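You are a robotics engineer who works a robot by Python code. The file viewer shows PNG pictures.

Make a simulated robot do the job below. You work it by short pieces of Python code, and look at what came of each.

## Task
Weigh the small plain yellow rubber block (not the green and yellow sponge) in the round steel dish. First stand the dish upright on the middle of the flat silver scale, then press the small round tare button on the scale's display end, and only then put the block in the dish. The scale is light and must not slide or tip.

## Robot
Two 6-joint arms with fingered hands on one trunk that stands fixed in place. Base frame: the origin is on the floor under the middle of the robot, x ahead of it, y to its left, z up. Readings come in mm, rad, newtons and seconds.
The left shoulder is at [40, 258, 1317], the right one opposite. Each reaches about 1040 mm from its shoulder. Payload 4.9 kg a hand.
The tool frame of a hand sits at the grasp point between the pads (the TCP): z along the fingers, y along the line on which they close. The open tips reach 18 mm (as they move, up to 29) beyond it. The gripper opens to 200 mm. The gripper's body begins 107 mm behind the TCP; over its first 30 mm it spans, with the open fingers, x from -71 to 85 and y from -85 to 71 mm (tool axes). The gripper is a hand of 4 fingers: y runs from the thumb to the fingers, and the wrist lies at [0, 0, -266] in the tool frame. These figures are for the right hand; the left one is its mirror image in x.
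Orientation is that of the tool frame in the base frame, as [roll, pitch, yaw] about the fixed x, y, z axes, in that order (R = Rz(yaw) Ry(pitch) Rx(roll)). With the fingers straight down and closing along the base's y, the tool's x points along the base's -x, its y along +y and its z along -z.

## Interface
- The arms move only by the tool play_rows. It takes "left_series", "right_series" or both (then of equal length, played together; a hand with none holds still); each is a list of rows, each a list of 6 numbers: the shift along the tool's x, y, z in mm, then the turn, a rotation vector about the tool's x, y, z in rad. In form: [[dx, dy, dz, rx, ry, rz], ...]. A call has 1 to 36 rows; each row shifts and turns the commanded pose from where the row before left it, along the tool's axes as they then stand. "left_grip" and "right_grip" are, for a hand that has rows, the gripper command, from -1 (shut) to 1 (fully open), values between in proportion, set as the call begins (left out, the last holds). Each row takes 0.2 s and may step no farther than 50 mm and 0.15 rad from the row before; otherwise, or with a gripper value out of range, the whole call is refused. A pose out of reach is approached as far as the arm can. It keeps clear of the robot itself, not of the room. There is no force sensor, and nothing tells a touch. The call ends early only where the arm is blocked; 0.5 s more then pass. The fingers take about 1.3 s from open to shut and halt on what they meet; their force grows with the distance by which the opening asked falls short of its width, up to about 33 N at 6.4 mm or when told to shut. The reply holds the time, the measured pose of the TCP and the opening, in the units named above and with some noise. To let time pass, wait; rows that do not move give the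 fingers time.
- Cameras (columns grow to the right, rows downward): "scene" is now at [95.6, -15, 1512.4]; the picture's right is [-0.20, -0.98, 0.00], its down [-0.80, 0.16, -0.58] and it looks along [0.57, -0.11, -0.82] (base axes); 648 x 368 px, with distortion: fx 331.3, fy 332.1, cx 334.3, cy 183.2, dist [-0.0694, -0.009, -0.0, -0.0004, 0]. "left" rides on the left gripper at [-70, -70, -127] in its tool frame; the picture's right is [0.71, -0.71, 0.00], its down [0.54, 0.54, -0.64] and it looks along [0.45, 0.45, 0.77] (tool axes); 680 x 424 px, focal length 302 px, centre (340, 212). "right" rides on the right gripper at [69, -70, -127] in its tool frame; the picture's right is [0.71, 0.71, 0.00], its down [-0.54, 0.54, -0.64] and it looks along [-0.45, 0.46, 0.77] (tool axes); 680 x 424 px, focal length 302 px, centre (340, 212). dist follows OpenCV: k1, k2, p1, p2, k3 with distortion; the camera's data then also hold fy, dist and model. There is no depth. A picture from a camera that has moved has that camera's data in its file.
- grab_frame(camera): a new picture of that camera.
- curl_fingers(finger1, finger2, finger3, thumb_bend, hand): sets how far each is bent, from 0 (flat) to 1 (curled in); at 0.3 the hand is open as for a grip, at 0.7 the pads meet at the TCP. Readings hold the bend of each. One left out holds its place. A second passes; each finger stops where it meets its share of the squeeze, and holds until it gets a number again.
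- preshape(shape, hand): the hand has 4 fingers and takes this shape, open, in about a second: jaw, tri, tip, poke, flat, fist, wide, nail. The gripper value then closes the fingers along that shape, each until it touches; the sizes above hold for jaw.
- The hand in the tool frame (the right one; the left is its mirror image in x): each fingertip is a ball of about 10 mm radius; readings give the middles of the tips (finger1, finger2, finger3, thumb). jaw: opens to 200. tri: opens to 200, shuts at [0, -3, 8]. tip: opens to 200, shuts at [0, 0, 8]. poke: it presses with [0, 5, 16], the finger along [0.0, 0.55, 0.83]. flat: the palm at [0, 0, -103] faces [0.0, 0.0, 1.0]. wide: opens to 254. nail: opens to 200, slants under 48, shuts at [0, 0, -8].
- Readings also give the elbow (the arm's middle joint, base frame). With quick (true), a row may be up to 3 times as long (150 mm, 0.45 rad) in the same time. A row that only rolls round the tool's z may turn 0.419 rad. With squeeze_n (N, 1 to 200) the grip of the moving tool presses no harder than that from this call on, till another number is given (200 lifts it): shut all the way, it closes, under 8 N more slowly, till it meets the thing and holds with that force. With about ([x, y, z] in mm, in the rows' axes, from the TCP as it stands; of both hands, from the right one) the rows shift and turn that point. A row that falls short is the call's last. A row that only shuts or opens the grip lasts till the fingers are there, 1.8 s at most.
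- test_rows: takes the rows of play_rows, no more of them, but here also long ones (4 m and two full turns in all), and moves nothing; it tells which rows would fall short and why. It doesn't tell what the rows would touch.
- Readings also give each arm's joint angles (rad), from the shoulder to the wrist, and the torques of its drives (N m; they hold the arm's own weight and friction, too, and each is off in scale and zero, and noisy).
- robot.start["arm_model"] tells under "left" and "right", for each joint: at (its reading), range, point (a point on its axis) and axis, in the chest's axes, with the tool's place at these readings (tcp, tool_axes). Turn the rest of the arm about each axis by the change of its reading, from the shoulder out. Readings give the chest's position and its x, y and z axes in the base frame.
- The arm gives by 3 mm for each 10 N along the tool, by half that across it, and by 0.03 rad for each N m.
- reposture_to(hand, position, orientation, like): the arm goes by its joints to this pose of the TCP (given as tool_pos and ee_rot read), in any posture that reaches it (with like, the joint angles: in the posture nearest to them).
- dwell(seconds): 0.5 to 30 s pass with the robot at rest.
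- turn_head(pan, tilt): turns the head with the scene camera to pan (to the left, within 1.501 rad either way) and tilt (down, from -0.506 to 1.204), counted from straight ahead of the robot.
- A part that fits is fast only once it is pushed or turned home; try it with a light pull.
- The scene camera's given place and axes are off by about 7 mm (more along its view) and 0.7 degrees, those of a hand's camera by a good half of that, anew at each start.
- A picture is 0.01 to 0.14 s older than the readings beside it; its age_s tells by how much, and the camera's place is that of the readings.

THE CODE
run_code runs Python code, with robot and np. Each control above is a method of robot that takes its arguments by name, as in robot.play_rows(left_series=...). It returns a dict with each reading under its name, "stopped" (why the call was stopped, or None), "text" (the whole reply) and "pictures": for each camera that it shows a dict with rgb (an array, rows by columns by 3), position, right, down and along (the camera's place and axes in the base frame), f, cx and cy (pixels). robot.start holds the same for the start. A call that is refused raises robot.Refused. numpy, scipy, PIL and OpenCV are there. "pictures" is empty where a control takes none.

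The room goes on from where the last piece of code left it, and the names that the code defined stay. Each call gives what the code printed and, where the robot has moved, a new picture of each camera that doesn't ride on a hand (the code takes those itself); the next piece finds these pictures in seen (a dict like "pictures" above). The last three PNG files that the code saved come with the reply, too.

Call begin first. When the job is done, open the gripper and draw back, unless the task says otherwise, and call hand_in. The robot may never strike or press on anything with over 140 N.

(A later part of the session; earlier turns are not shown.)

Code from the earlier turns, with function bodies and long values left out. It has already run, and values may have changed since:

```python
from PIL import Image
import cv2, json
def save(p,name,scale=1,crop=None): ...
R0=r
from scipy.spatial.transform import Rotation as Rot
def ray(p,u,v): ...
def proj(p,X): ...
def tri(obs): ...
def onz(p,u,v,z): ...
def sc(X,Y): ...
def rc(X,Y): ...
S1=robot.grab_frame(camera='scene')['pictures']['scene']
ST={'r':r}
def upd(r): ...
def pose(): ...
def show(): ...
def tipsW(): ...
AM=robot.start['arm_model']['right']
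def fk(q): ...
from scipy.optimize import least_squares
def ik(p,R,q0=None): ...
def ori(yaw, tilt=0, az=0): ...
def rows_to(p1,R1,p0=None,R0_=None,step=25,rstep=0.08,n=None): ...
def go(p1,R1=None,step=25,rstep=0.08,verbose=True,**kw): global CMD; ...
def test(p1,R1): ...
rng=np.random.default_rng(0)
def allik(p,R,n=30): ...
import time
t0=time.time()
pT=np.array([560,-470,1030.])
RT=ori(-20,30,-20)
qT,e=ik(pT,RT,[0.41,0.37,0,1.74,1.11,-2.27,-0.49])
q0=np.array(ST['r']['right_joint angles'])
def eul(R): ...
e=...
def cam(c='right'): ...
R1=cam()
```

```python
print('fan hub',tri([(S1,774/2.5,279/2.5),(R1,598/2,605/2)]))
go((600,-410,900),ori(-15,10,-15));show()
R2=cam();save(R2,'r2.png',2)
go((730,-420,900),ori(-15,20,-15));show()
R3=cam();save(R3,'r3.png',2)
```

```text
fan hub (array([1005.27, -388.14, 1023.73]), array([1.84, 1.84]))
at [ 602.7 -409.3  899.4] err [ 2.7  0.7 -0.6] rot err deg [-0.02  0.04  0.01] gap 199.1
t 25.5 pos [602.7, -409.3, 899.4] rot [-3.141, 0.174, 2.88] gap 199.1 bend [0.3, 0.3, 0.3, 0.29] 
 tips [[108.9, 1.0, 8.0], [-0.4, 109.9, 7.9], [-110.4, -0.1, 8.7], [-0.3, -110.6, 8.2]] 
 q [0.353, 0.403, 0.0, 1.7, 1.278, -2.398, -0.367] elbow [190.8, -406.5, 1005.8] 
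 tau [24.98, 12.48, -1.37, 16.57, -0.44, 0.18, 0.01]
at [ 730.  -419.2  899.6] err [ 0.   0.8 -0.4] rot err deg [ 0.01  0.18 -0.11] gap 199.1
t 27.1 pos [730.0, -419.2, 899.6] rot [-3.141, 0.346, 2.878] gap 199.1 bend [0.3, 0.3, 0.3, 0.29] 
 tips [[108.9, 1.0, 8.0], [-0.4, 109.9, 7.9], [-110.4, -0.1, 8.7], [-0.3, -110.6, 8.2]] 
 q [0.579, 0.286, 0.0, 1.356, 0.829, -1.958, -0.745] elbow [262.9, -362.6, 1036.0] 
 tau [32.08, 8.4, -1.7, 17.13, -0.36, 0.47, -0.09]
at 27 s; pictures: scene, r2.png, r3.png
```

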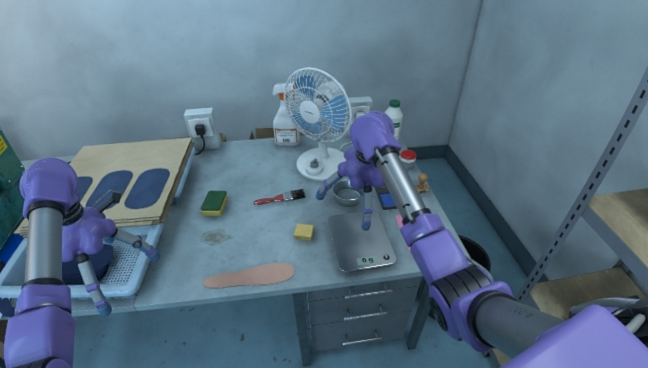

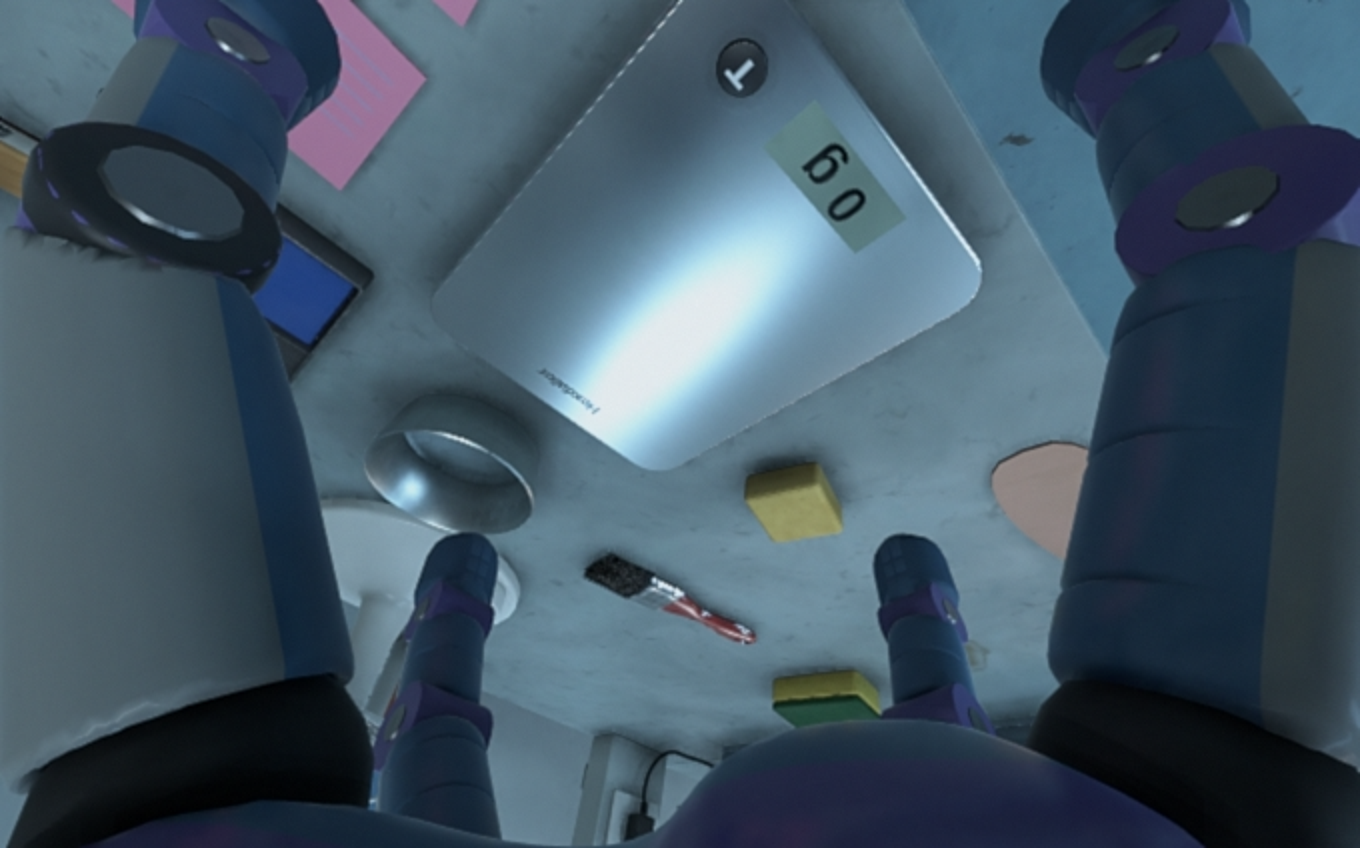

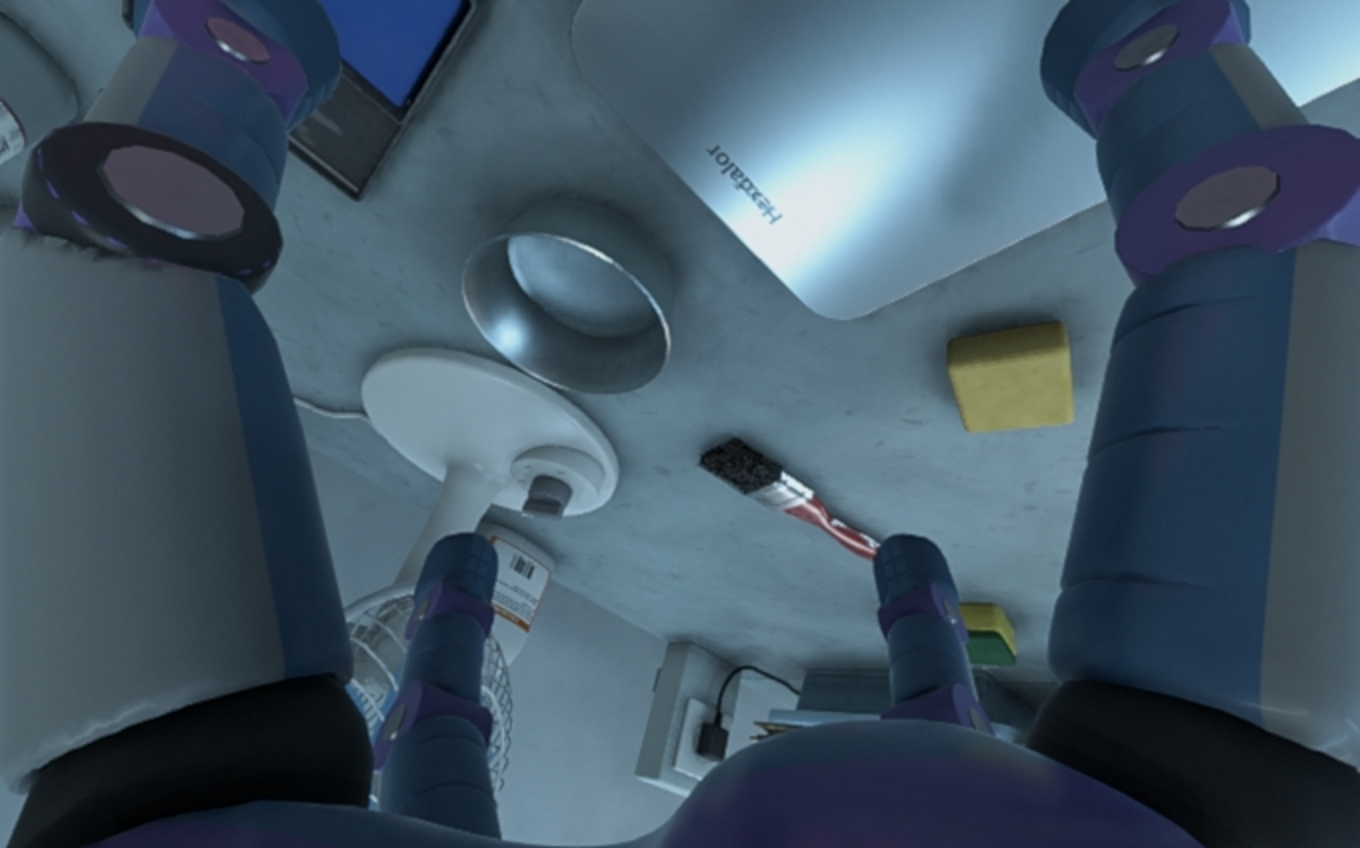

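```python
V={'R0':R0,'R1':R1,'R2':R2,'R3':R3}
go((690,-390,920),ori(40,12,-12),rstep=0.12);robot.dwell(seconds=0.5)
V['R4']=cam();save(V['R4'],'r4.png',2)
go((690,-370,920),ori(105,10,-12),rstep=0.12);robot.dwell(seconds=0.5)
V['R5']=cam();save(V['R5'],'r5.png',2);show()
go((690,-370,920),ori(-15,10,-12),rstep=0.14)
go((680,-370,920),ori(-85,10,-12),rstep=0.12);robot.dwell(seconds=0.5)
V['R6']=cam();save(V['R6'],'r6.png',2);show()
```

```text
at [ 689.8 -388.2  919. ] err [-0.2  1.8 -1. ] rot err deg [-0.05 -0.17  0.31] gap 199.1
at [ 690.1 -369.5  920.2] err [0.1 0.5 0.2] rot err deg [-0.02  0.3  -0.01] gap 199.1
t 32.2 pos [690.1, -369.5, 920.2] rot [-2.991, -0.078, -1.315] gap 199.1 bend [0.3, 0.3, 0.3, 0.29] 
 tips [[108.9, 1.0, 8.0], [-0.4, 109.9, 7.9], [-110.4, -0.1, 8.7], [-0.3, -110.6, 8.2]] 
 q [0.607, 0.218, 0.0, 1.412, 1.049, -2.36, -2.573] elbow [276.5, -340.4, 1037.5] 
 tau [32.18, 6.91, -1.55, 17.64, -0.26, 0.25, 0.12]
at [ 691.4 -368.9  920.3] err [1.4 1.1 0.3] rot err deg [ 0.19  0.2  -0.15] gap 199.1
at [ 679.7 -370.   920.4] err [-0.3  0.   0.4] rot err deg [ 0.11 -0.14  0.13] gap 199.1
t 38.6 pos [679.7, -370.0, 920.4] rot [2.972, 0.049, 1.656] gap 199.1 bend [0.3, 0.3, 0.3, 0.29] 
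 tips [[108.9, 1.0, 8.0], [-0.4, 109.9, 7.9], [-110.4, -0.1, 8.7], [-0.3, -110.6, 8.2]] 
 q [0.574, 0.23, 0.0, 1.466, 1.084, -2.382, 0.77] elbow [265.9, -341.4, 1031.1] 
 tau [30.84, 7.18, -0.9, 16.02, -0.4, 0.31, 0.02]
at 39 s; pictures: scene, r4.png, r5.png, r6.png
```

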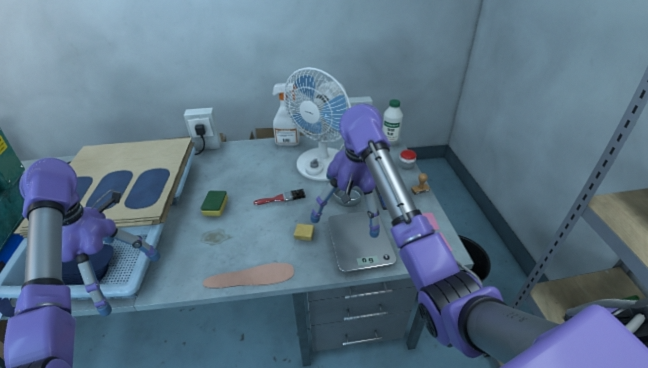

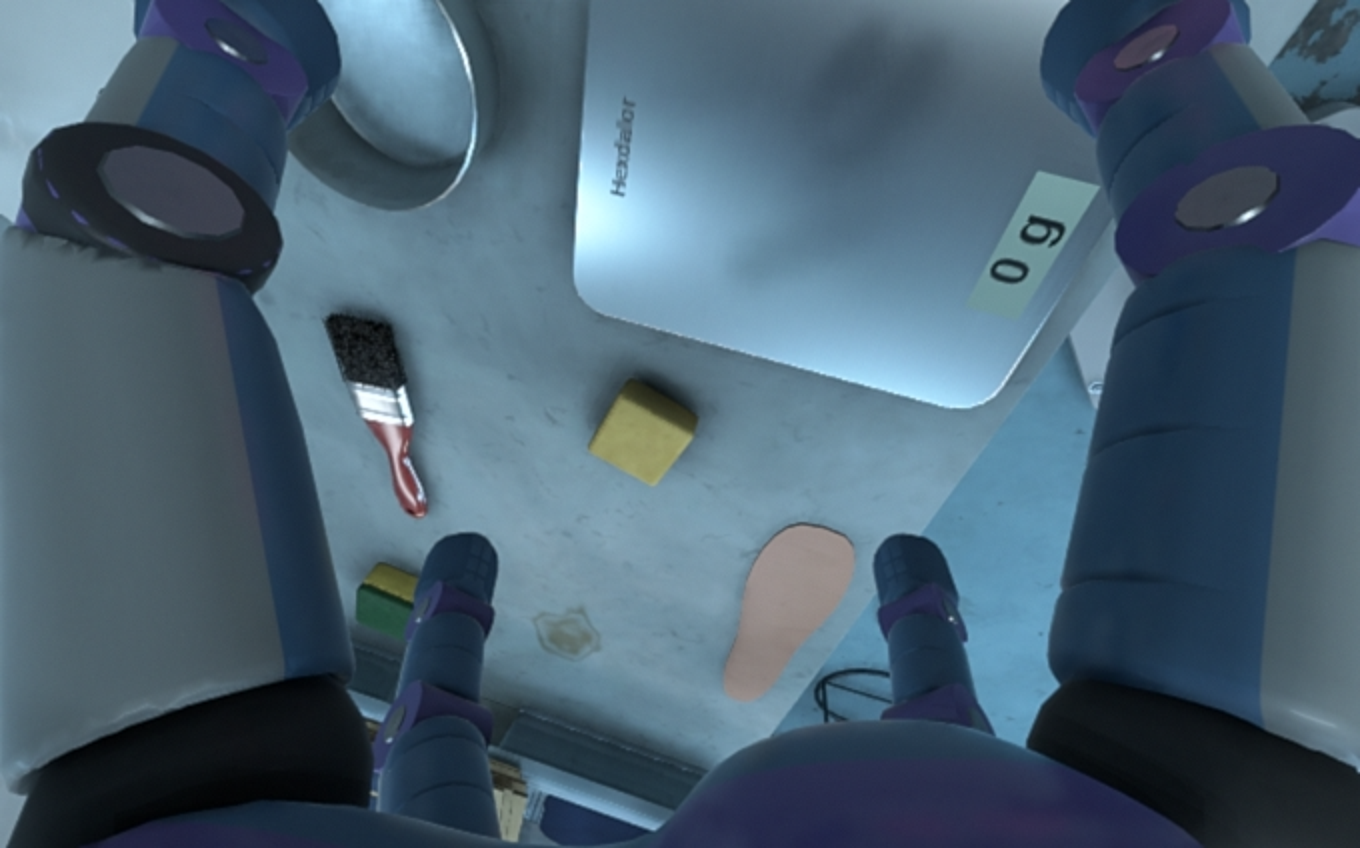

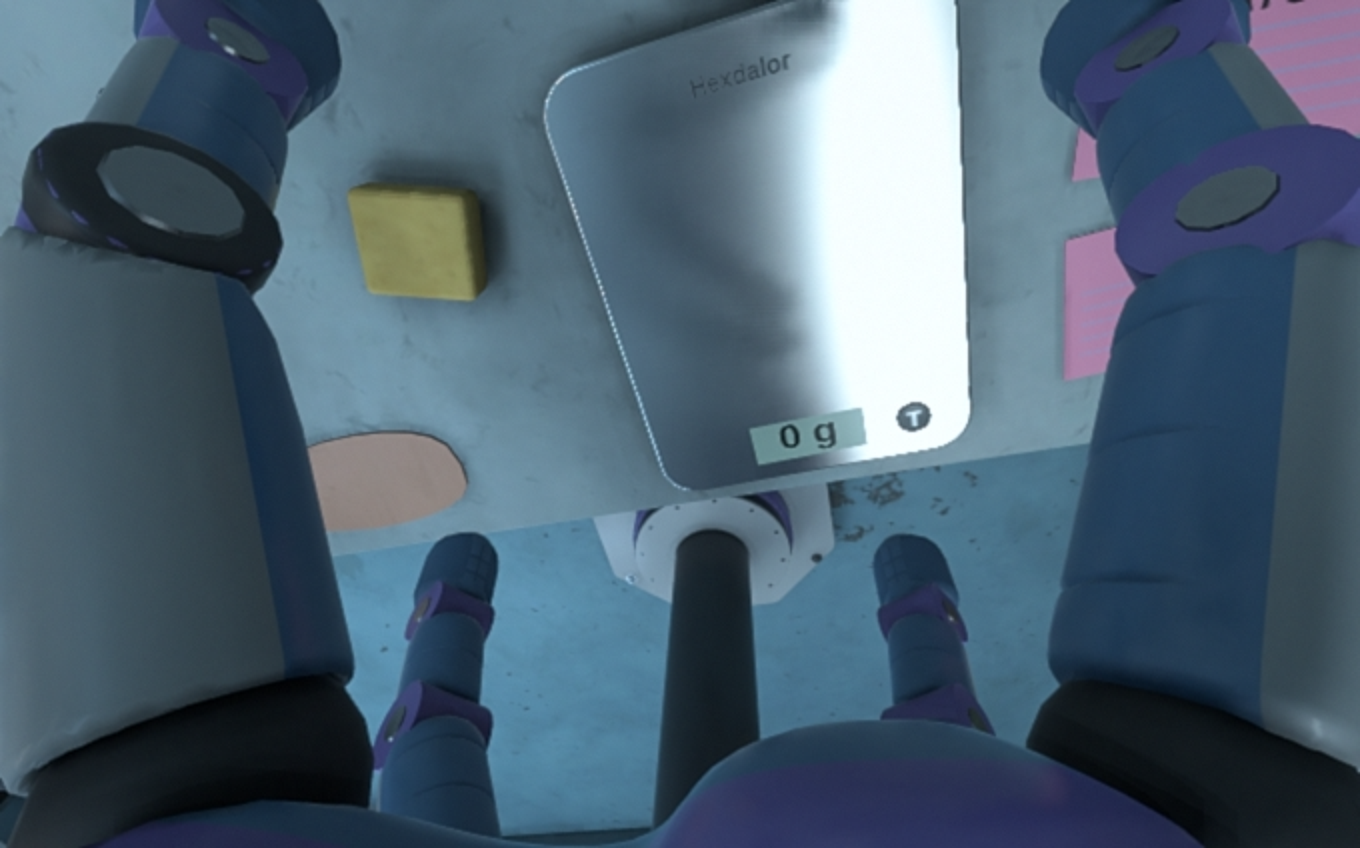

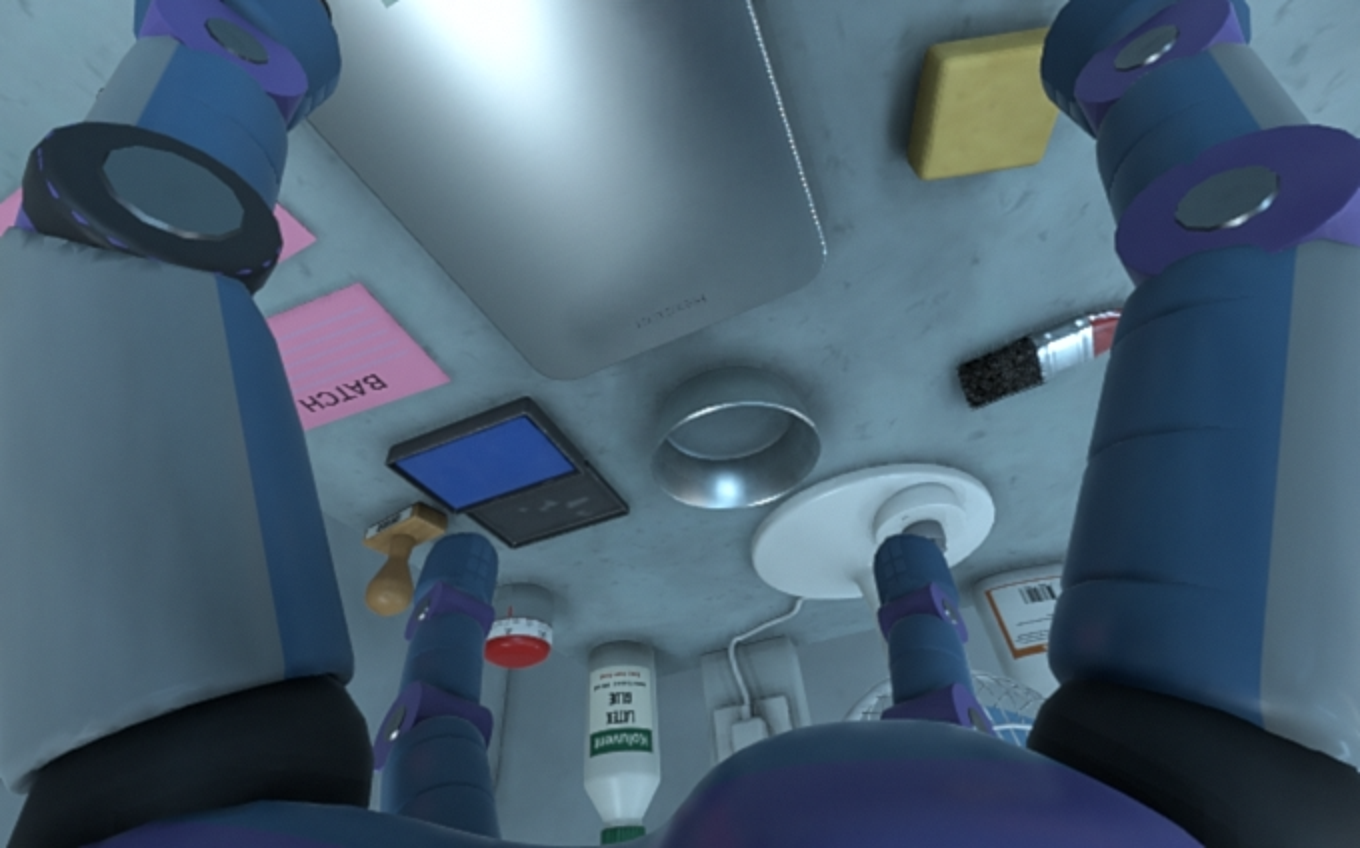

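```python
F={'btn':{'R0':(796,263),'R2':(742,68),'R5':(913,417)},
'dTL':{'R5':(750,429),'R2':(856,253),'R4':(968,306),'R1':(1032,143),'R0':(866,322)},
'dTR':{'R5':(862,408),'R2':(765,145),'R4':(1038,171),'R1':(968,58),'R0':(812,289)},
'dBL':{'R5':(757,465),'R2':(905,217),'R4':(1019,317),'R0':(884,300)},
'dBR':{'R5':(866,443),'R2':(815,100),'R4':(1100,186),'R1':(1014,24),'R0':(830,267)},
'c2FL':{'R0':(604,358),'R1':(641,83),'R2':(341,190),'R6':(451,381)},
'c2NL':{'R0':(649,299),'R2':(427,78),'R5':(1072,181),'R6':(359,282)},
'c1FL':{'R0':(668,275),'R2':(463,27),'R5':(1066,239),'R6':(316,239)},
'c1NL':{'R0':(714,196),'R5':(1064,380)},
'lid':{'R0':(551,485),'R1':(565,236),'R3':(357,199),'R6':(629,511)},
'logoH':{'R1':(800,262),'R2':(597,411),'R3':(776,219),'R4':(618,196),'R5':(692,89),'R6':(705,298)},
'logoR':{'R1':(762,228),'R2':(541,369),'R3':(711,147),'R4':(629,97),'R5':(791,61),'R6':(637,325)},
}
def corr(p,c):
    B=np.stack([p['right'],p['down'],p['along']],1)
    U,_,Vt=np.linalg.svd(B);B=U@Vt
    B2=B@Rot.from_rotvec(c[3:6]).as_matrix()
    q=dict(p);q['position']=p['position']+B@c[:3];q['right'],q['down'],q['along']=B2.T;return q
h=lambda xy:(np.array(xy,float)+.5)/2-.5
names=list(F);vn=list(V)
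X0=np.array([tri([(V[k],*h(v)) for k,v in F[n].items()])[0] for n in names])
def res(x):
    c=x[:6];X=x[6:6+3*len(names)].reshape(-1,3);e=x[6+3*len(names):].reshape(-1,6);o=[]
    W={k:corr(V[k],c+e[i]) for i,k in enumerate(vn)}
    for n,P in zip(names,X):
        for k,v in F[n].items(): o+=list((proj(W[k],P)[0]-h(v))/0.6)
    return np.r_[o,c[:3]/3,c[3:]/0.006,(e[:,:3]/0.5).ravel(),(e[:,3:]/0.002).ravel()]
x0=np.r_[np.zeros(6),X0.ravel(),np.zeros(6*len(vn))]
s=least_squares(res,x0,x_scale='jac');C=s.x[:6]
print('cost',(res(x0)**2).sum(),(s.fun**2).sum(),'mount',C[:3],np.degrees(C[3:]))
cov=np.linalg.inv(s.jac.T@s.jac);sd=np.sqrt(np.diag(cov));print(sd[:3],np.degrees(sd[3:6]))
PX=dict(zip(names,s.x[6:6+3*len(names)].reshape(-1,3)))
for i,n in enumerate(names):print(n,X0[i],PX[n],sd[6+3*i:9+3*i])
E=s.x[6+3*len(names):].reshape(-1,6)
W={k:corr(V[k],C+E[i]) for i,k in enumerate(vn)}
```

```text
cost 836.2717911102299 39.54718136993242 mount [-1.99  0.89  2.46] [ 0.02 -0.1   0.11]
[0.83 1.51 1.53] [0.16 0.15 0.19]
btn [ 559.72 -426.36  781.58] [ 562.06 -426.13  781.34] [0.74 0.71 2.36]
dTL [ 591.6  -347.47  780.11] [ 594.68 -347.8   781.22] [0.7  0.66 2.28]
dTR [ 576.52 -404.71  780.07] [ 579.59 -404.47  780.23] [0.68 0.64 2.24]
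dBL [ 569.34 -342.23  780.07] [ 572.4  -342.06  780.54] [0.74 0.75 2.35]
dBR [ 554.44 -398.97  780.35] [ 557.46 -398.74  780.71] [0.71 0.68 2.22]
c2FL [ 704.4  -551.88  762.6 ] [ 704.4  -552.97  765.15] [1.19 1.01 2.5 ]
c2NL [ 633.53 -527.94  763.78] [ 634.03 -527.63  764.96] [0.79 0.91 2.36]
c1FL [ 607.93 -519.44  763.87] [ 608.83 -519.42  764.92] [0.78 0.89 2.35]
c1NL [ 534.22 -503.84  766.5 ] [ 535.78 -502.49  765.25] [0.99 1.   2.47]
lid [ 881.65 -572.78  765.9 ] [ 880.22 -573.65  768.36] [2.35 1.46 2.91]
logoH [ 749.62 -398.22  778.47] [ 749.67 -399.19  781.91] [0.84 0.53 2.4 ]
logoR [ 738.98 -436.9   778.4 ] [ 739.08 -437.32  781.57] [0.81 0.58 2.39]
at 39 s; pictures: none, as the robot has not moved
```

```python
def crop(p,box,k,name=None,marks=None):
    im=Image.fromarray(p['rgb']).crop(box);im=im.resize((im.width*k,im.height*k),Image.BICUBIC)
    a=np.array(im)
    if marks is not None:
        for u,v in proj(p,marks):
            cv2.circle(a,(int(round((u-box[0]+.5)*k-.5)),int(round((v-box[1]+.5)*k-.5))),1,(255,0,0),-1)
    if name:Image.fromarray(a).save(name)
    return a
rim={'R3':[(463,290),(530,233),(600,257),(670,340),(610,393),(500,353),(650,300)],
'R6':[(652,467),(740,402),(821,449),(730,508),(690,413),(790,492)],
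'R2':[(365,465),(420,430),(534,500),(480,533),(500,460),(400,511)],
'R1':[(625,296),(670,265),(743,325),(705,351)],
'R4':[(400,210),(476,120),(445,0),(310,172),(455,186)],
'R0':[(615,505),(715,510),(665,473),(668,544)]}
def rr(x):
    o=[]
    for k,ps in rim.items():
        for v in ps:
            P=onz(W[k],*h(v),x[2]);o.append(np.linalg.norm(P[:2]-x[:2])-x[3])
    return o
s=least_squares(rr,[846,-450,800,50]);print(s.x,s.fun);DISH=s.x
th=np.linspace(0,2*np.pi,60)
def circ(x,y,z,r):return np.stack([x+r*np.cos(th),y+r*np.sin(th),z+0*th],1)
# inner floor edge
flo={'R3':[(509,250),(540,305),(610,335),(655,325)],'R6':[(668,437),(725,460),(780,440)],'R4':[(335,100),(380,150),(430,167)]}
def rf(x):
    return [np.linalg.norm(onz(W[k],*h(v),x[0])[:2]-DISH[:2])-x[1] for k,ps in flo.items() for v in ps]
s=least_squares(rf,[767,40]);print('floor',s.x,s.fun)
M=np.r_[circ(*DISH),circ(DISH[0],DISH[1],*s.x)]
a=crop(W['R3'],(220,85,350,205),6,marks=M);b=crop(W['R6'],(300,160,430,280),6,marks=M)
Image.fromarray(np.hstack([a,b])).save('d.png')
B={'a':{'R5':(349,190),'R4':(588,449),'R3':(967,431),'R2':(776,541),'R1':(928,382),'R6':(1038,163)},
'b':{'R5':(464,195),'R4':(622,394),'R3':(953,373),'R2':(748,505),'R1':(912,350),'R6':(925,178)},
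'c':{'R5':(474,299),'R4':(692,431),'R3':(1069,360),'R2':(824,498),'R1':(983,343),'R6':(944,62)},
'd':{'R5':(368,292),'R4':(655,486),'R3':(1073,422),'R2':(843,533),'R1':(990,378)}}
BK={}
for n in B:
    BK[n],e=tri([(W[k],*h(v)) for k,v in B[n].items()]);print(n,BK[n],e)
for u,v in['ab','bc','cd','da']:
    d=BK[v]-BK[u];print(u,v,np.linalg.norm(d),np.degrees(np.arctan2(d[1],d[0])))
# rectified top view of the scale plane
def rect(p,z,x0=520,x1=920,y0=-200,y1=-560,k=3):
    xs=np.arange(x1,x0,-1/k);ys=np.arange(y0,y1,-1/k)
    Xg,Yg=np.meshgrid(xs,ys,indexing='ij');uv=proj(p,np.stack([Xg.ravel(),Yg.ravel(),np.full(Xg.size,z)],1)).astype(np.float32)
    return cv2.remap(p['rgb'],uv[:,0].reshape(Xg.shape),uv[:,1].reshape(Xg.shape),cv2.INTER_CUBIC)
Image.fromarray(np.hstack([rect(W[k],781,520,800,-260,-520,3) for k in('R2','R5')])).save('rect.png')
```

```text
[ 847.78 -453.57  802.95   53.24] [-1.22 -0.61 -2.22  0.31 -1.09  0.06 -1.82 -0.92  0.04  0.47  0.62  1.84  2.99 -1.37 -0.34  0.62 -1.83 -1.51  2.56 -1.56  2.13  2.07 -2.16 -0.34
  0.17  1.9  -1.11  0.46 -0.84 -0.9   1.71  1.88]
floor [767.97  43.3 ] [-0.23 -1.89 -1.79  0.9  -0.6   1.41  3.05 -1.33  0.11  0.37]
a [ 792.07 -245.97  782.75] [0.85 1.02 0.45 1.05 0.25 0.82]
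b [ 763.44 -288.19  786.08] [4.11 3.64 1.26 1.92 3.95 1.02]
c [ 724.03 -262.02  786.87] [3.63 6.6  2.09 5.49 6.65 2.14]
d [ 752.67 -220.02  783.51] [0.54 1.14 0.42 1.42 0.91]
a b 51.12212850426304 -124.1379612858438
b c 47.31808531760296 146.40786746878413
c d 50.949105130682646 55.70780549076037
d a 47.182688568763865 -33.37691976541133
at 39 s; pictures: d.png, rect.png
```

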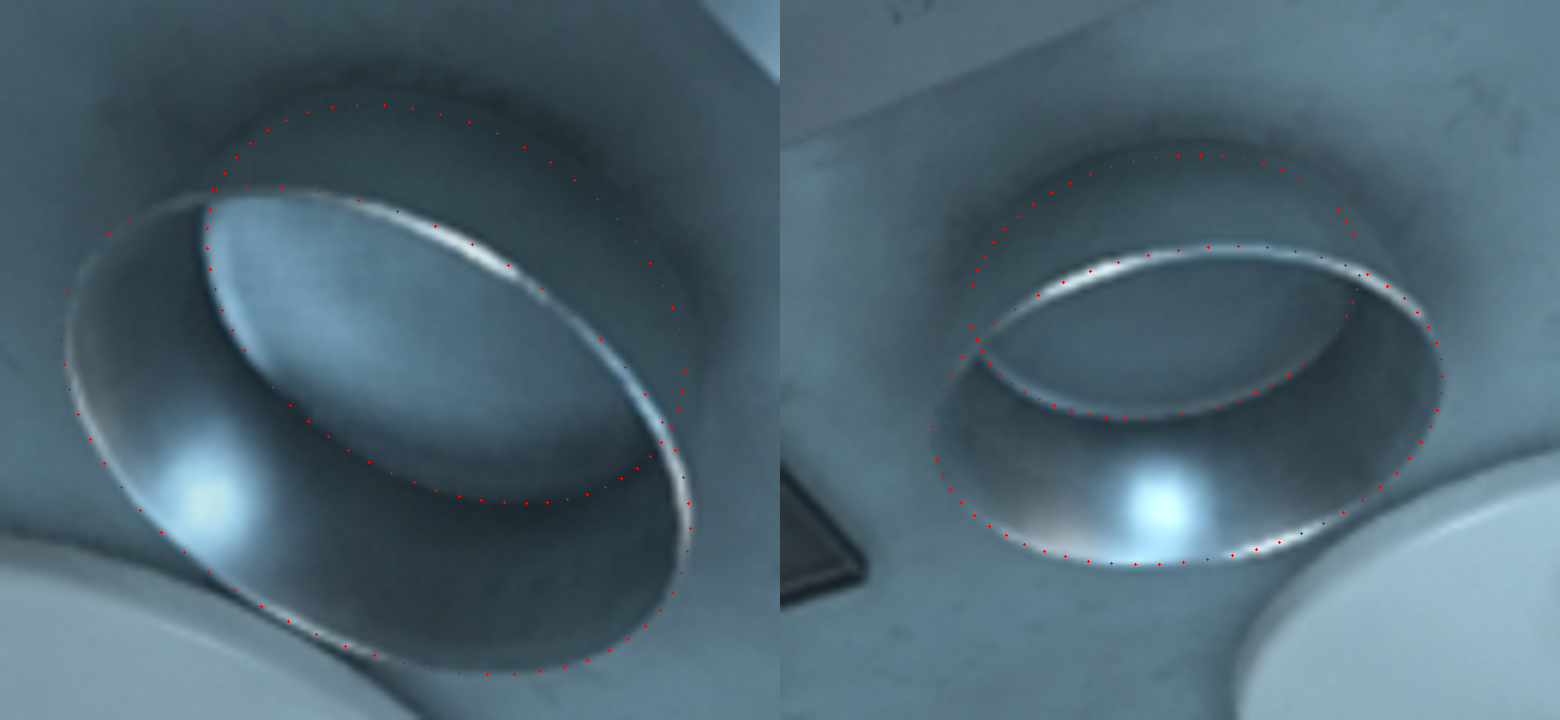

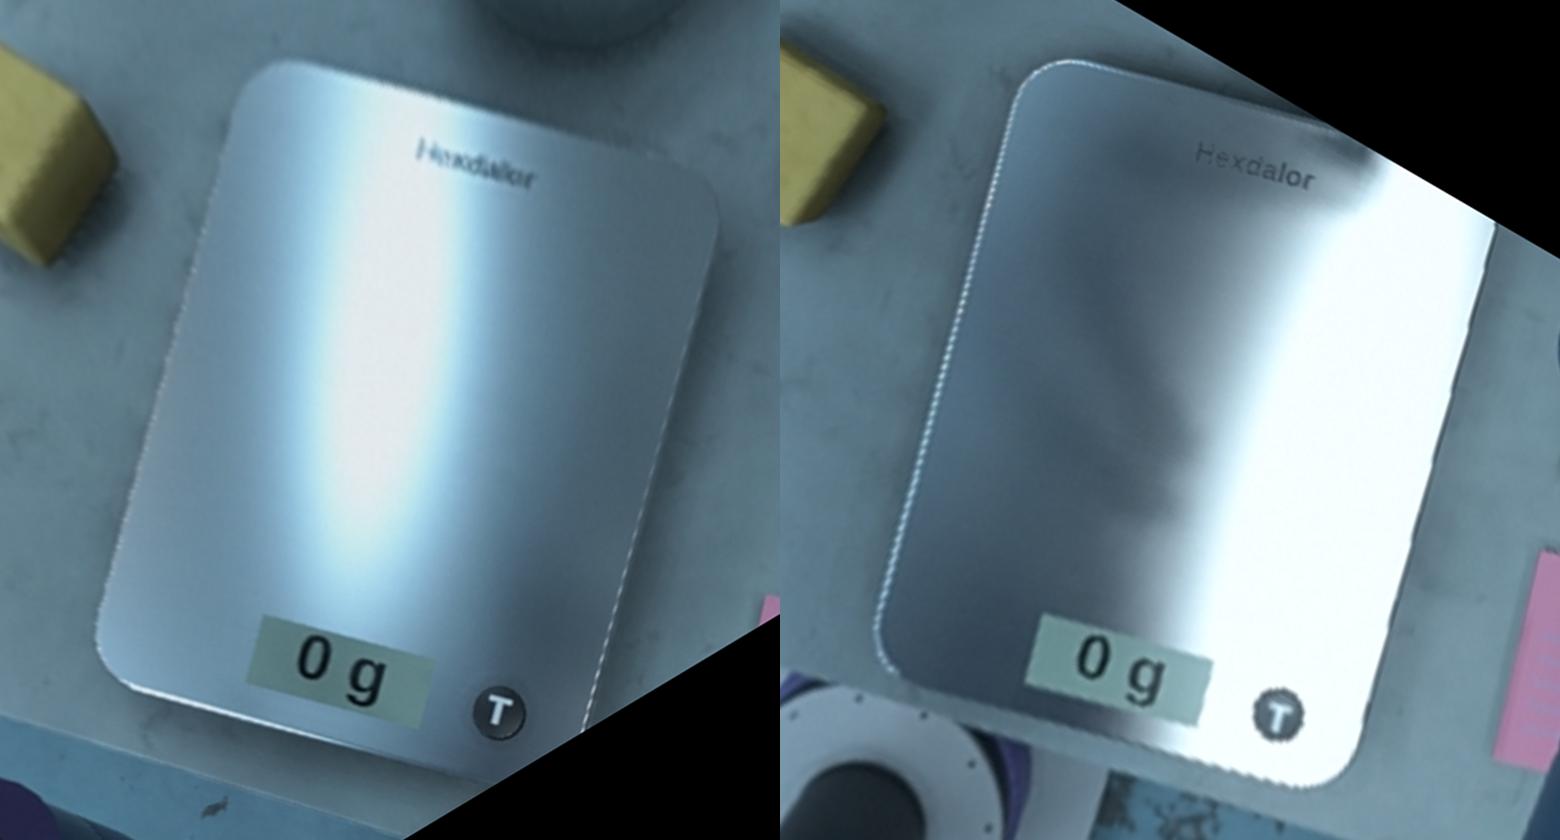

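```python
SC=np.array([657.2,-396.7,781.])
go((680,-370,950),ori(-15,10,-12),rstep=0.12)
upd(robot.preshape(shape='tip',hand='right'))
def grip(g,n=1,**kw):
    r=upd(robot.play_rows(right_series=[[0]*6]*n,right_grip=g,**kw));print('gap',r['right_finger_gap'],r['right_bend'],r['right_fingertips']);return r
def camc(): return corr(cam(),C)
grip(-0.52);G1=camc();P1=pose();save(G1,'g1.png',2)
save(cam('scene'),'gs.png',6,(280,90,430,260))
grip(-0.9);G2=camc();P2=pose();save(G2,'g2.png',2)
```

```text
at [ 679.7 -370.3  951.1] err [-0.3 -0.3  1.1] rot err deg [0.2  0.02 0.15] gap 199.1
gap 45.6 [0.0, 0.69, 0.0, 0.61] [[143.2, 0.2, -11.0], [-0.2, 18.9, 1.9], [-143.2, 0.6, -11.0], [0.3, -27.2, 3.9]]
gap 9.2 [0.0, 0.68, 0.0, 0.68] [[145.6, 0.4, -14.8], [0.1, 13.1, 8.1], [-139.9, -0.3, -7.1], [0.2, -14.9, 8.3]]
at 48 s; pictures: scene, g1.png, gs.png, g2.png
```

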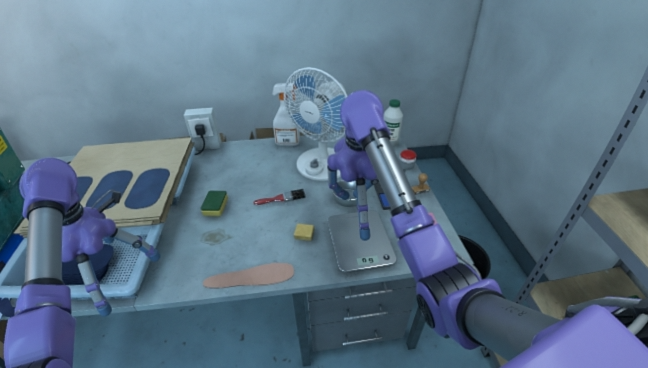

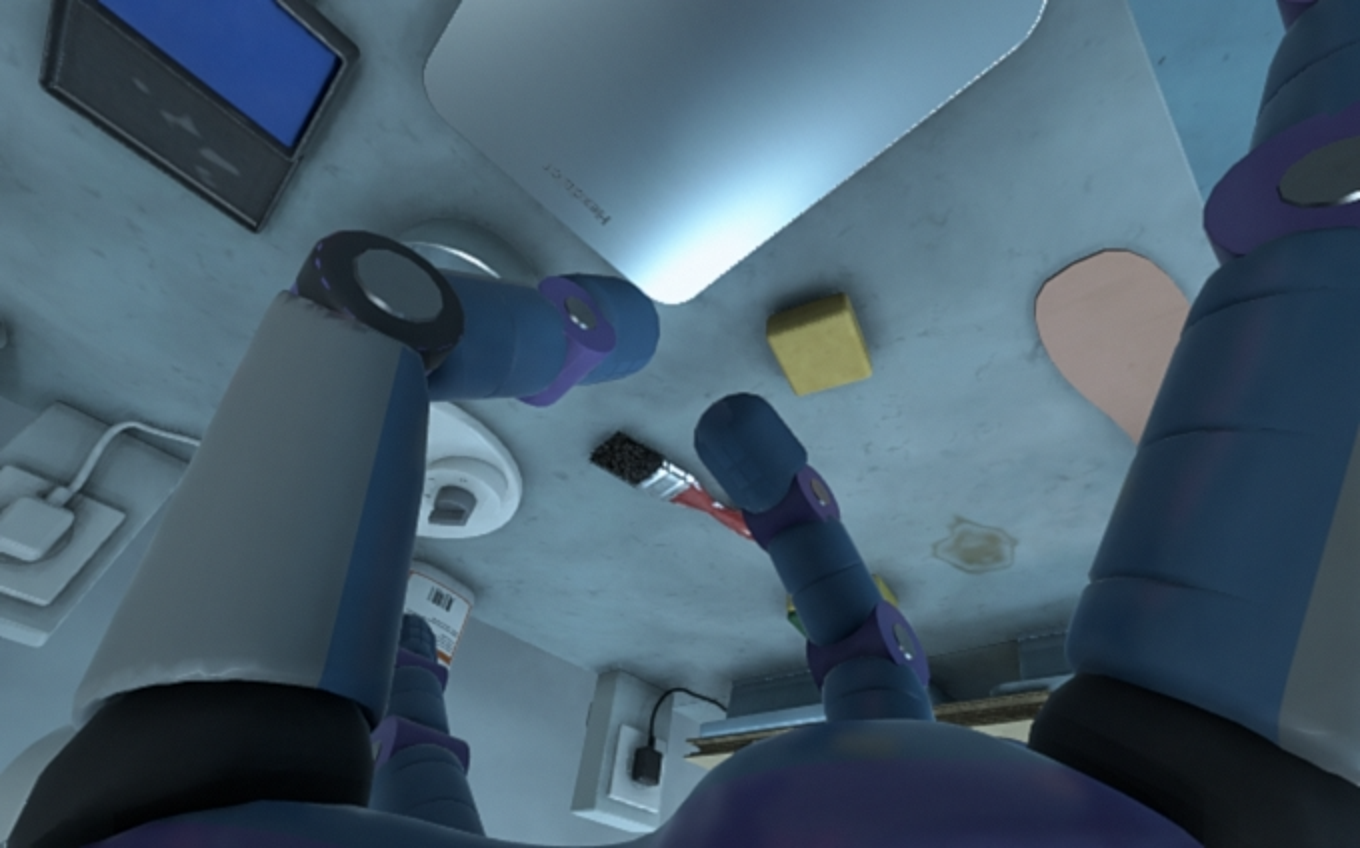

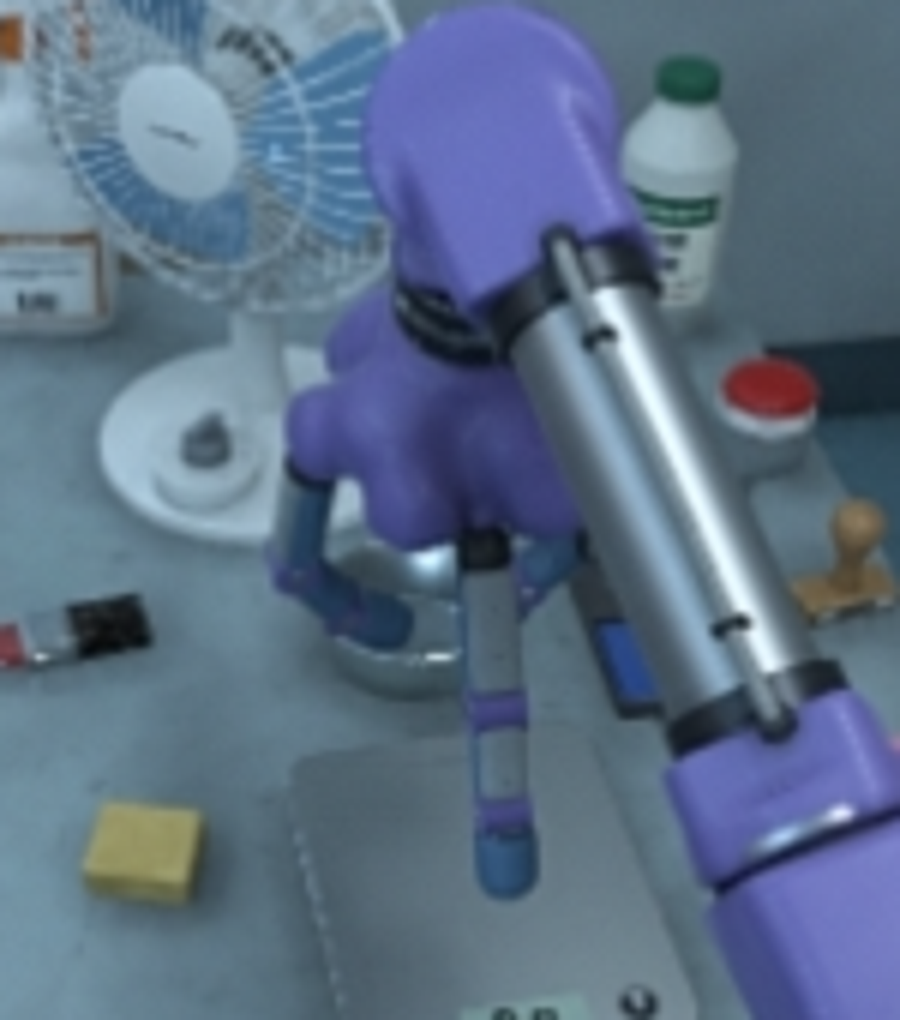

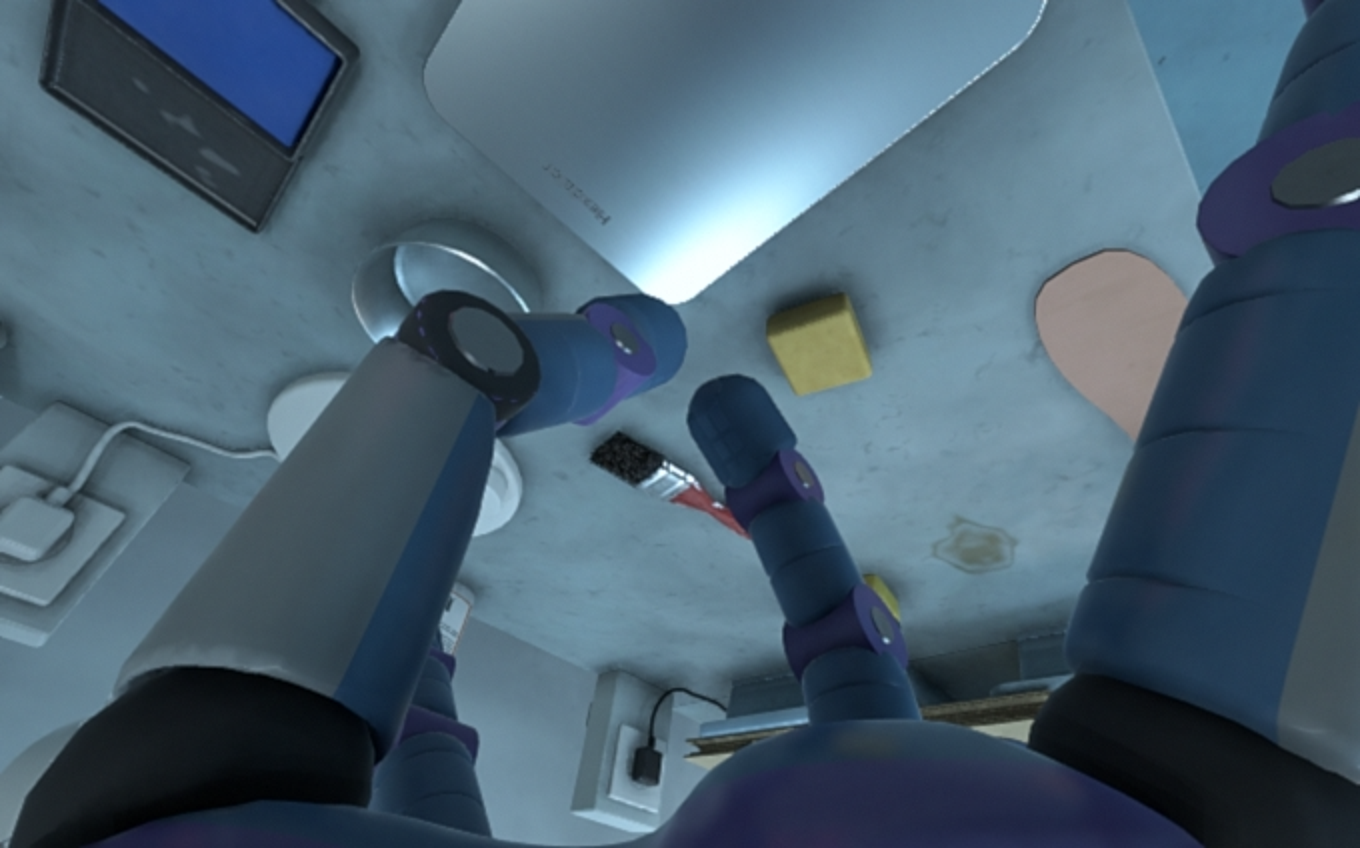

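```python
def intool(p,P,uv,x=11):
    o,d=ray(p,*h(uv));o=P[1].T@(o-P[0]);d=P[1].T@d;return o+d*(x-o[0])/d[0]
for uv in[(487,340),(625,337),(804,475),(882,625)]:print(intool(G2,P2,uv))
print('tip',intool(G2,P2,(728,413),0))
upd(robot.dwell(seconds=1));show()
grip(-0.53);upd(robot.dwell(seconds=1.5));show()
G1=camc();P1=pose()
a=crop(G1,(100,80,500,380),4,'g1.png',marks=tipsW()[[1,3]])
```

```text
[ 11.   -54.77 -49.77]
[ 11.   -30.29 -21.03]
[ 11.    29.35 -18.23]
[ 11.    49.23 -51.57]
tip [ 0.   15.05  3.7 ]
t 48.9 pos [679.7, -370.5, 951.1] rot [3.129, 0.173, 2.878] gap 9.6 bend [0.0, 0.68, 0.0, 0.68] 
 tips [[146.3, -0.4, -13.1], [0.1, 13.1, 8.1], [-145.8, -0.1, -13.0], [0.2, -14.9, 8.3]] 
 q [0.614, 0.236, 0.0, 1.484, 1.175, -2.499, -0.361] elbow [275.9, -343.0, 1037.6] 
 tau [31.81, 6.92, -1.16, 17.01, -0.37, 0.23, 0.02]
gap 45.3 [0.0, 0.61, 0.0, 0.61] [[146.3, -0.4, -13.1], [0.1, 33.3, 7.5], [-145.8, -0.1, -13.0], [-0.5, -33.0, 7.9]]
t 51.1 pos [679.7, -370.5, 951.1] rot [3.129, 0.173, 2.878] gap 45.6 bend [0.0, 0.61, 0.0, 0.61] 
 tips [[146.3, -0.4, -13.1], [0.1, 33.3, 7.5], [-145.8, -0.1, -13.0], [-0.5, -33.0, 7.9]] 
 q [0.614, 0.236, 0.0, 1.484, 1.175, -2.499, -0.361] elbow [275.9, -343.0, 1037.6] 
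 tau [31.5, 6.65, -1.7, 15.97, -0.2, 0.16, -0.02]
at 51 s; pictures: scene, g1.png
```

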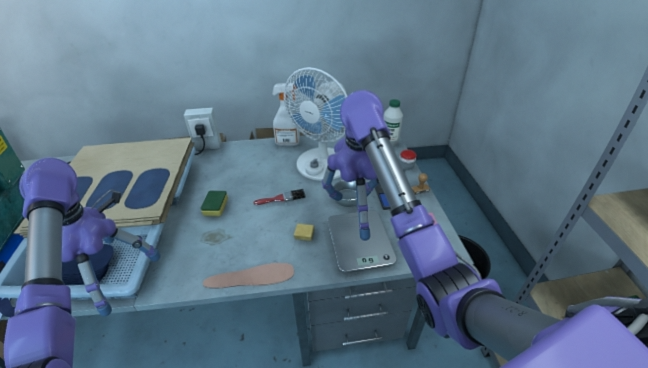

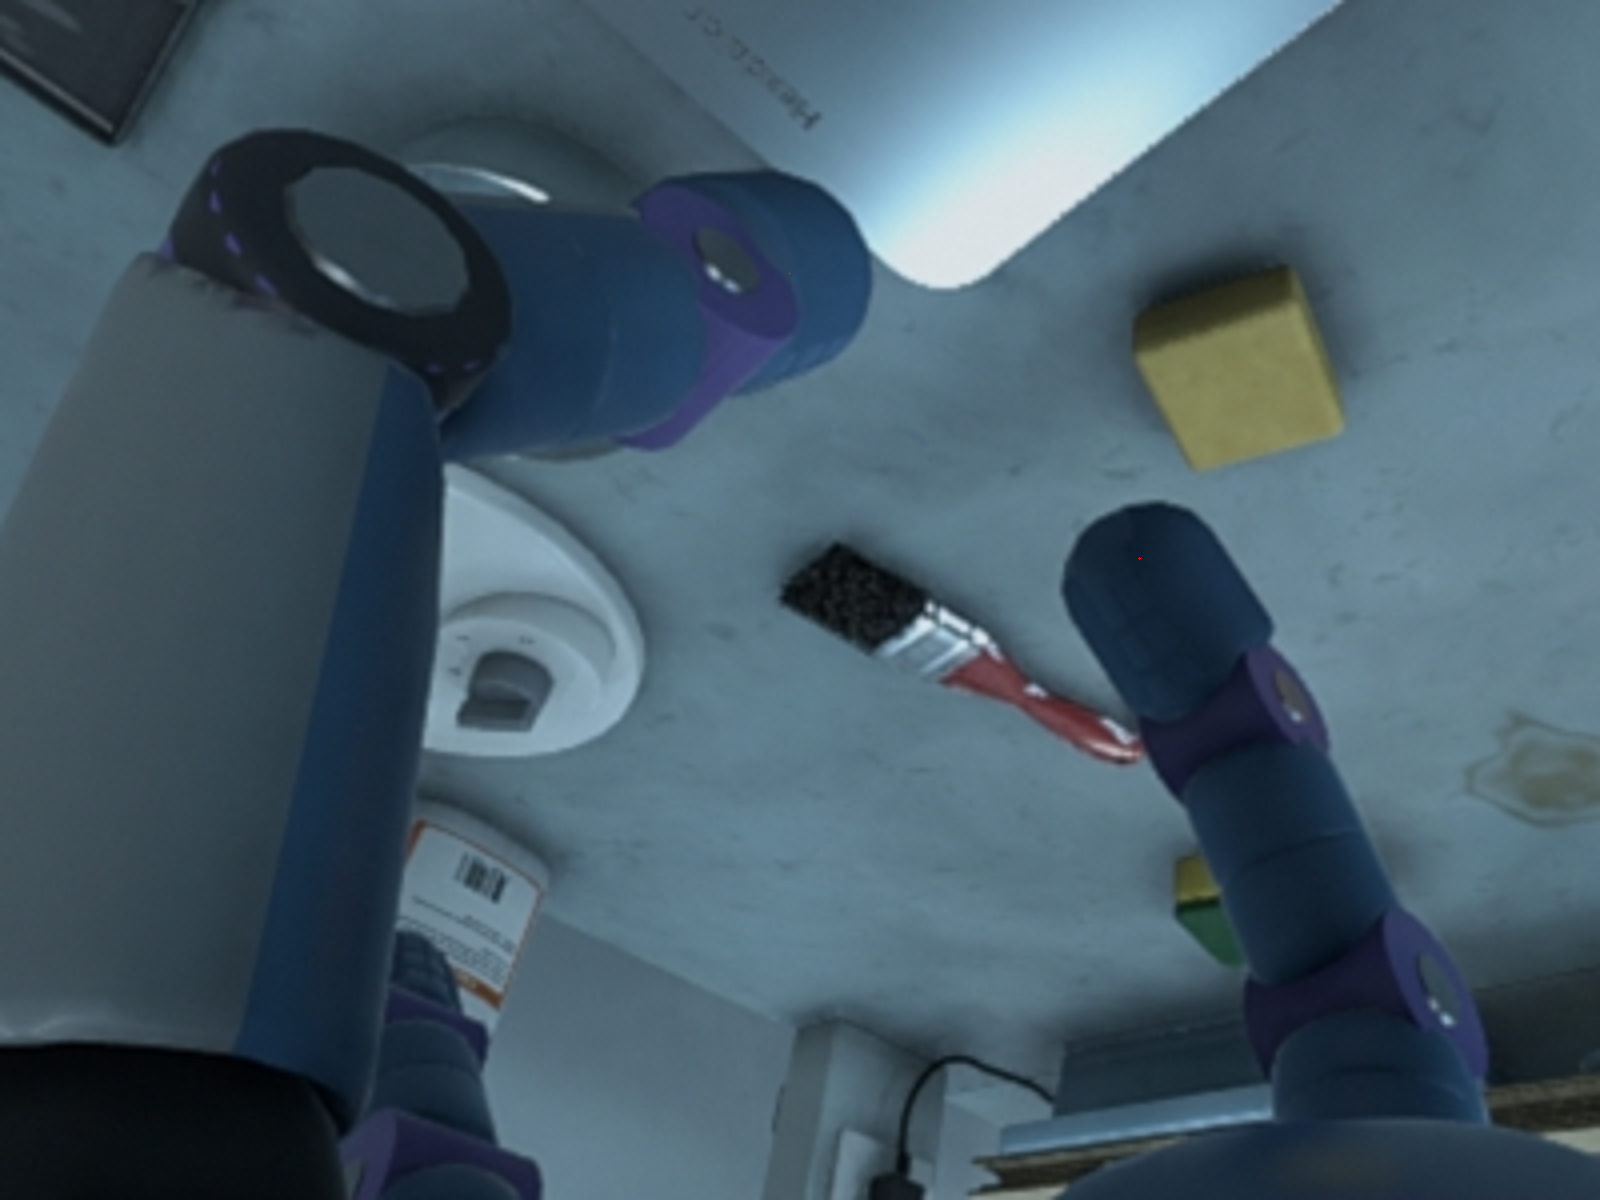

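```python
def curl(wait=1.0,**kw):
    upd(robot.curl_fingers(hand='right',**kw))
    if wait: upd(robot.dwell(seconds=wait))
    print('bend',ST['r']['right_bend'],'tips',ST['r']['right_fingertips'],'gap',ST['r']['right_finger_gap'])
grip(0.36,squeeze_n=16)
curl(wait=3,finger1=1.0,finger3=0.33,finger2=0.43,thumb_bend=0.43)
RD=ori(-14,28,-14)
tipc=np.array([DISH[0]+2.5,DISH[1]-0.6,788.])
pD=tipc-13*RD[:,2];print(pD,ik(pD,RD))
pre=pD-RD[:,2]*40+np.array([0,0,35]);print(pre,ik(pre,RD))
go((740,-425,920),RD);go(pre,step=15);upd(robot.dwell(seconds=0.5));show();print(tipsW())
D1=camc();crop(D1,(0,0,680,424),2,'r.png',marks=circ(*DISH))
save(cam('scene'),'s.png',6,(270,90,450,270))
```

```text
gap 135.8 [0.0, 0.43, 0.0, 0.43] [[146.3, -0.4, -13.1], [-0.1, 76.7, 7.7], [-145.8, -0.1, -13.0], [0.2, -76.6, 8.2]]
bend [0.62, 0.43, 0.33, 0.44] tips [[27.6, 0.4, 12.3], [-0.1, 76.7, 7.7], [-102.2, 0.4, 8.4], [0.6, -76.8, 8.6]] gap 67.2
[ 844.36 -452.7   799.48] (array([ 0.87,  0.23,  0.  ,  0.58,  0.43, -1.15, -1.2 ]), np.float64(8.434561593704763e-13))
[ 826.14 -448.16  869.8 ] (array([ 0.76,  0.26,  0.  ,  0.95,  0.56, -1.46, -1.05]), np.float64(2.863587714373105e-13))
at [ 739.8 -424.   921.1] err [-0.2  1.   1.1] rot err deg [-0.19 -0.21  0.03] gap 71.7
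at [ 824.4 -447.8  871.5] err [-1.74  0.36  1.7 ] rot err deg [-0.01  0.1   0.08] gap 83.2
t 61.0 pos [824.6, -447.8, 871.1] rot [-3.141, 0.489, 2.899] gap 85.9 bend [0.98, 0.43, 0.33, 0.44] 
 tips [[-26.7, -0.4, -51.1], [0.8, 78.1, 8.0], [-102.2, 0.4, 8.4], [0.6, -76.8, 8.6]] 
 q [0.756, 0.255, 0.0, 0.953, 0.562, -1.466, -1.049] elbow [313.4, -352.1, 1075.5] 
 tau [36.65, 8.09, -1.32, 18.83, -0.5, 0.7, 0.01]
[[ 824.09 -448.05  928.75]
 [ 846.34 -372.73  863.62]
 [ 916.11 -470.04  911.69]
 [ 809.54 -523.19  863.27]]
at 61 s; pictures: scene, r.png, s.png
```

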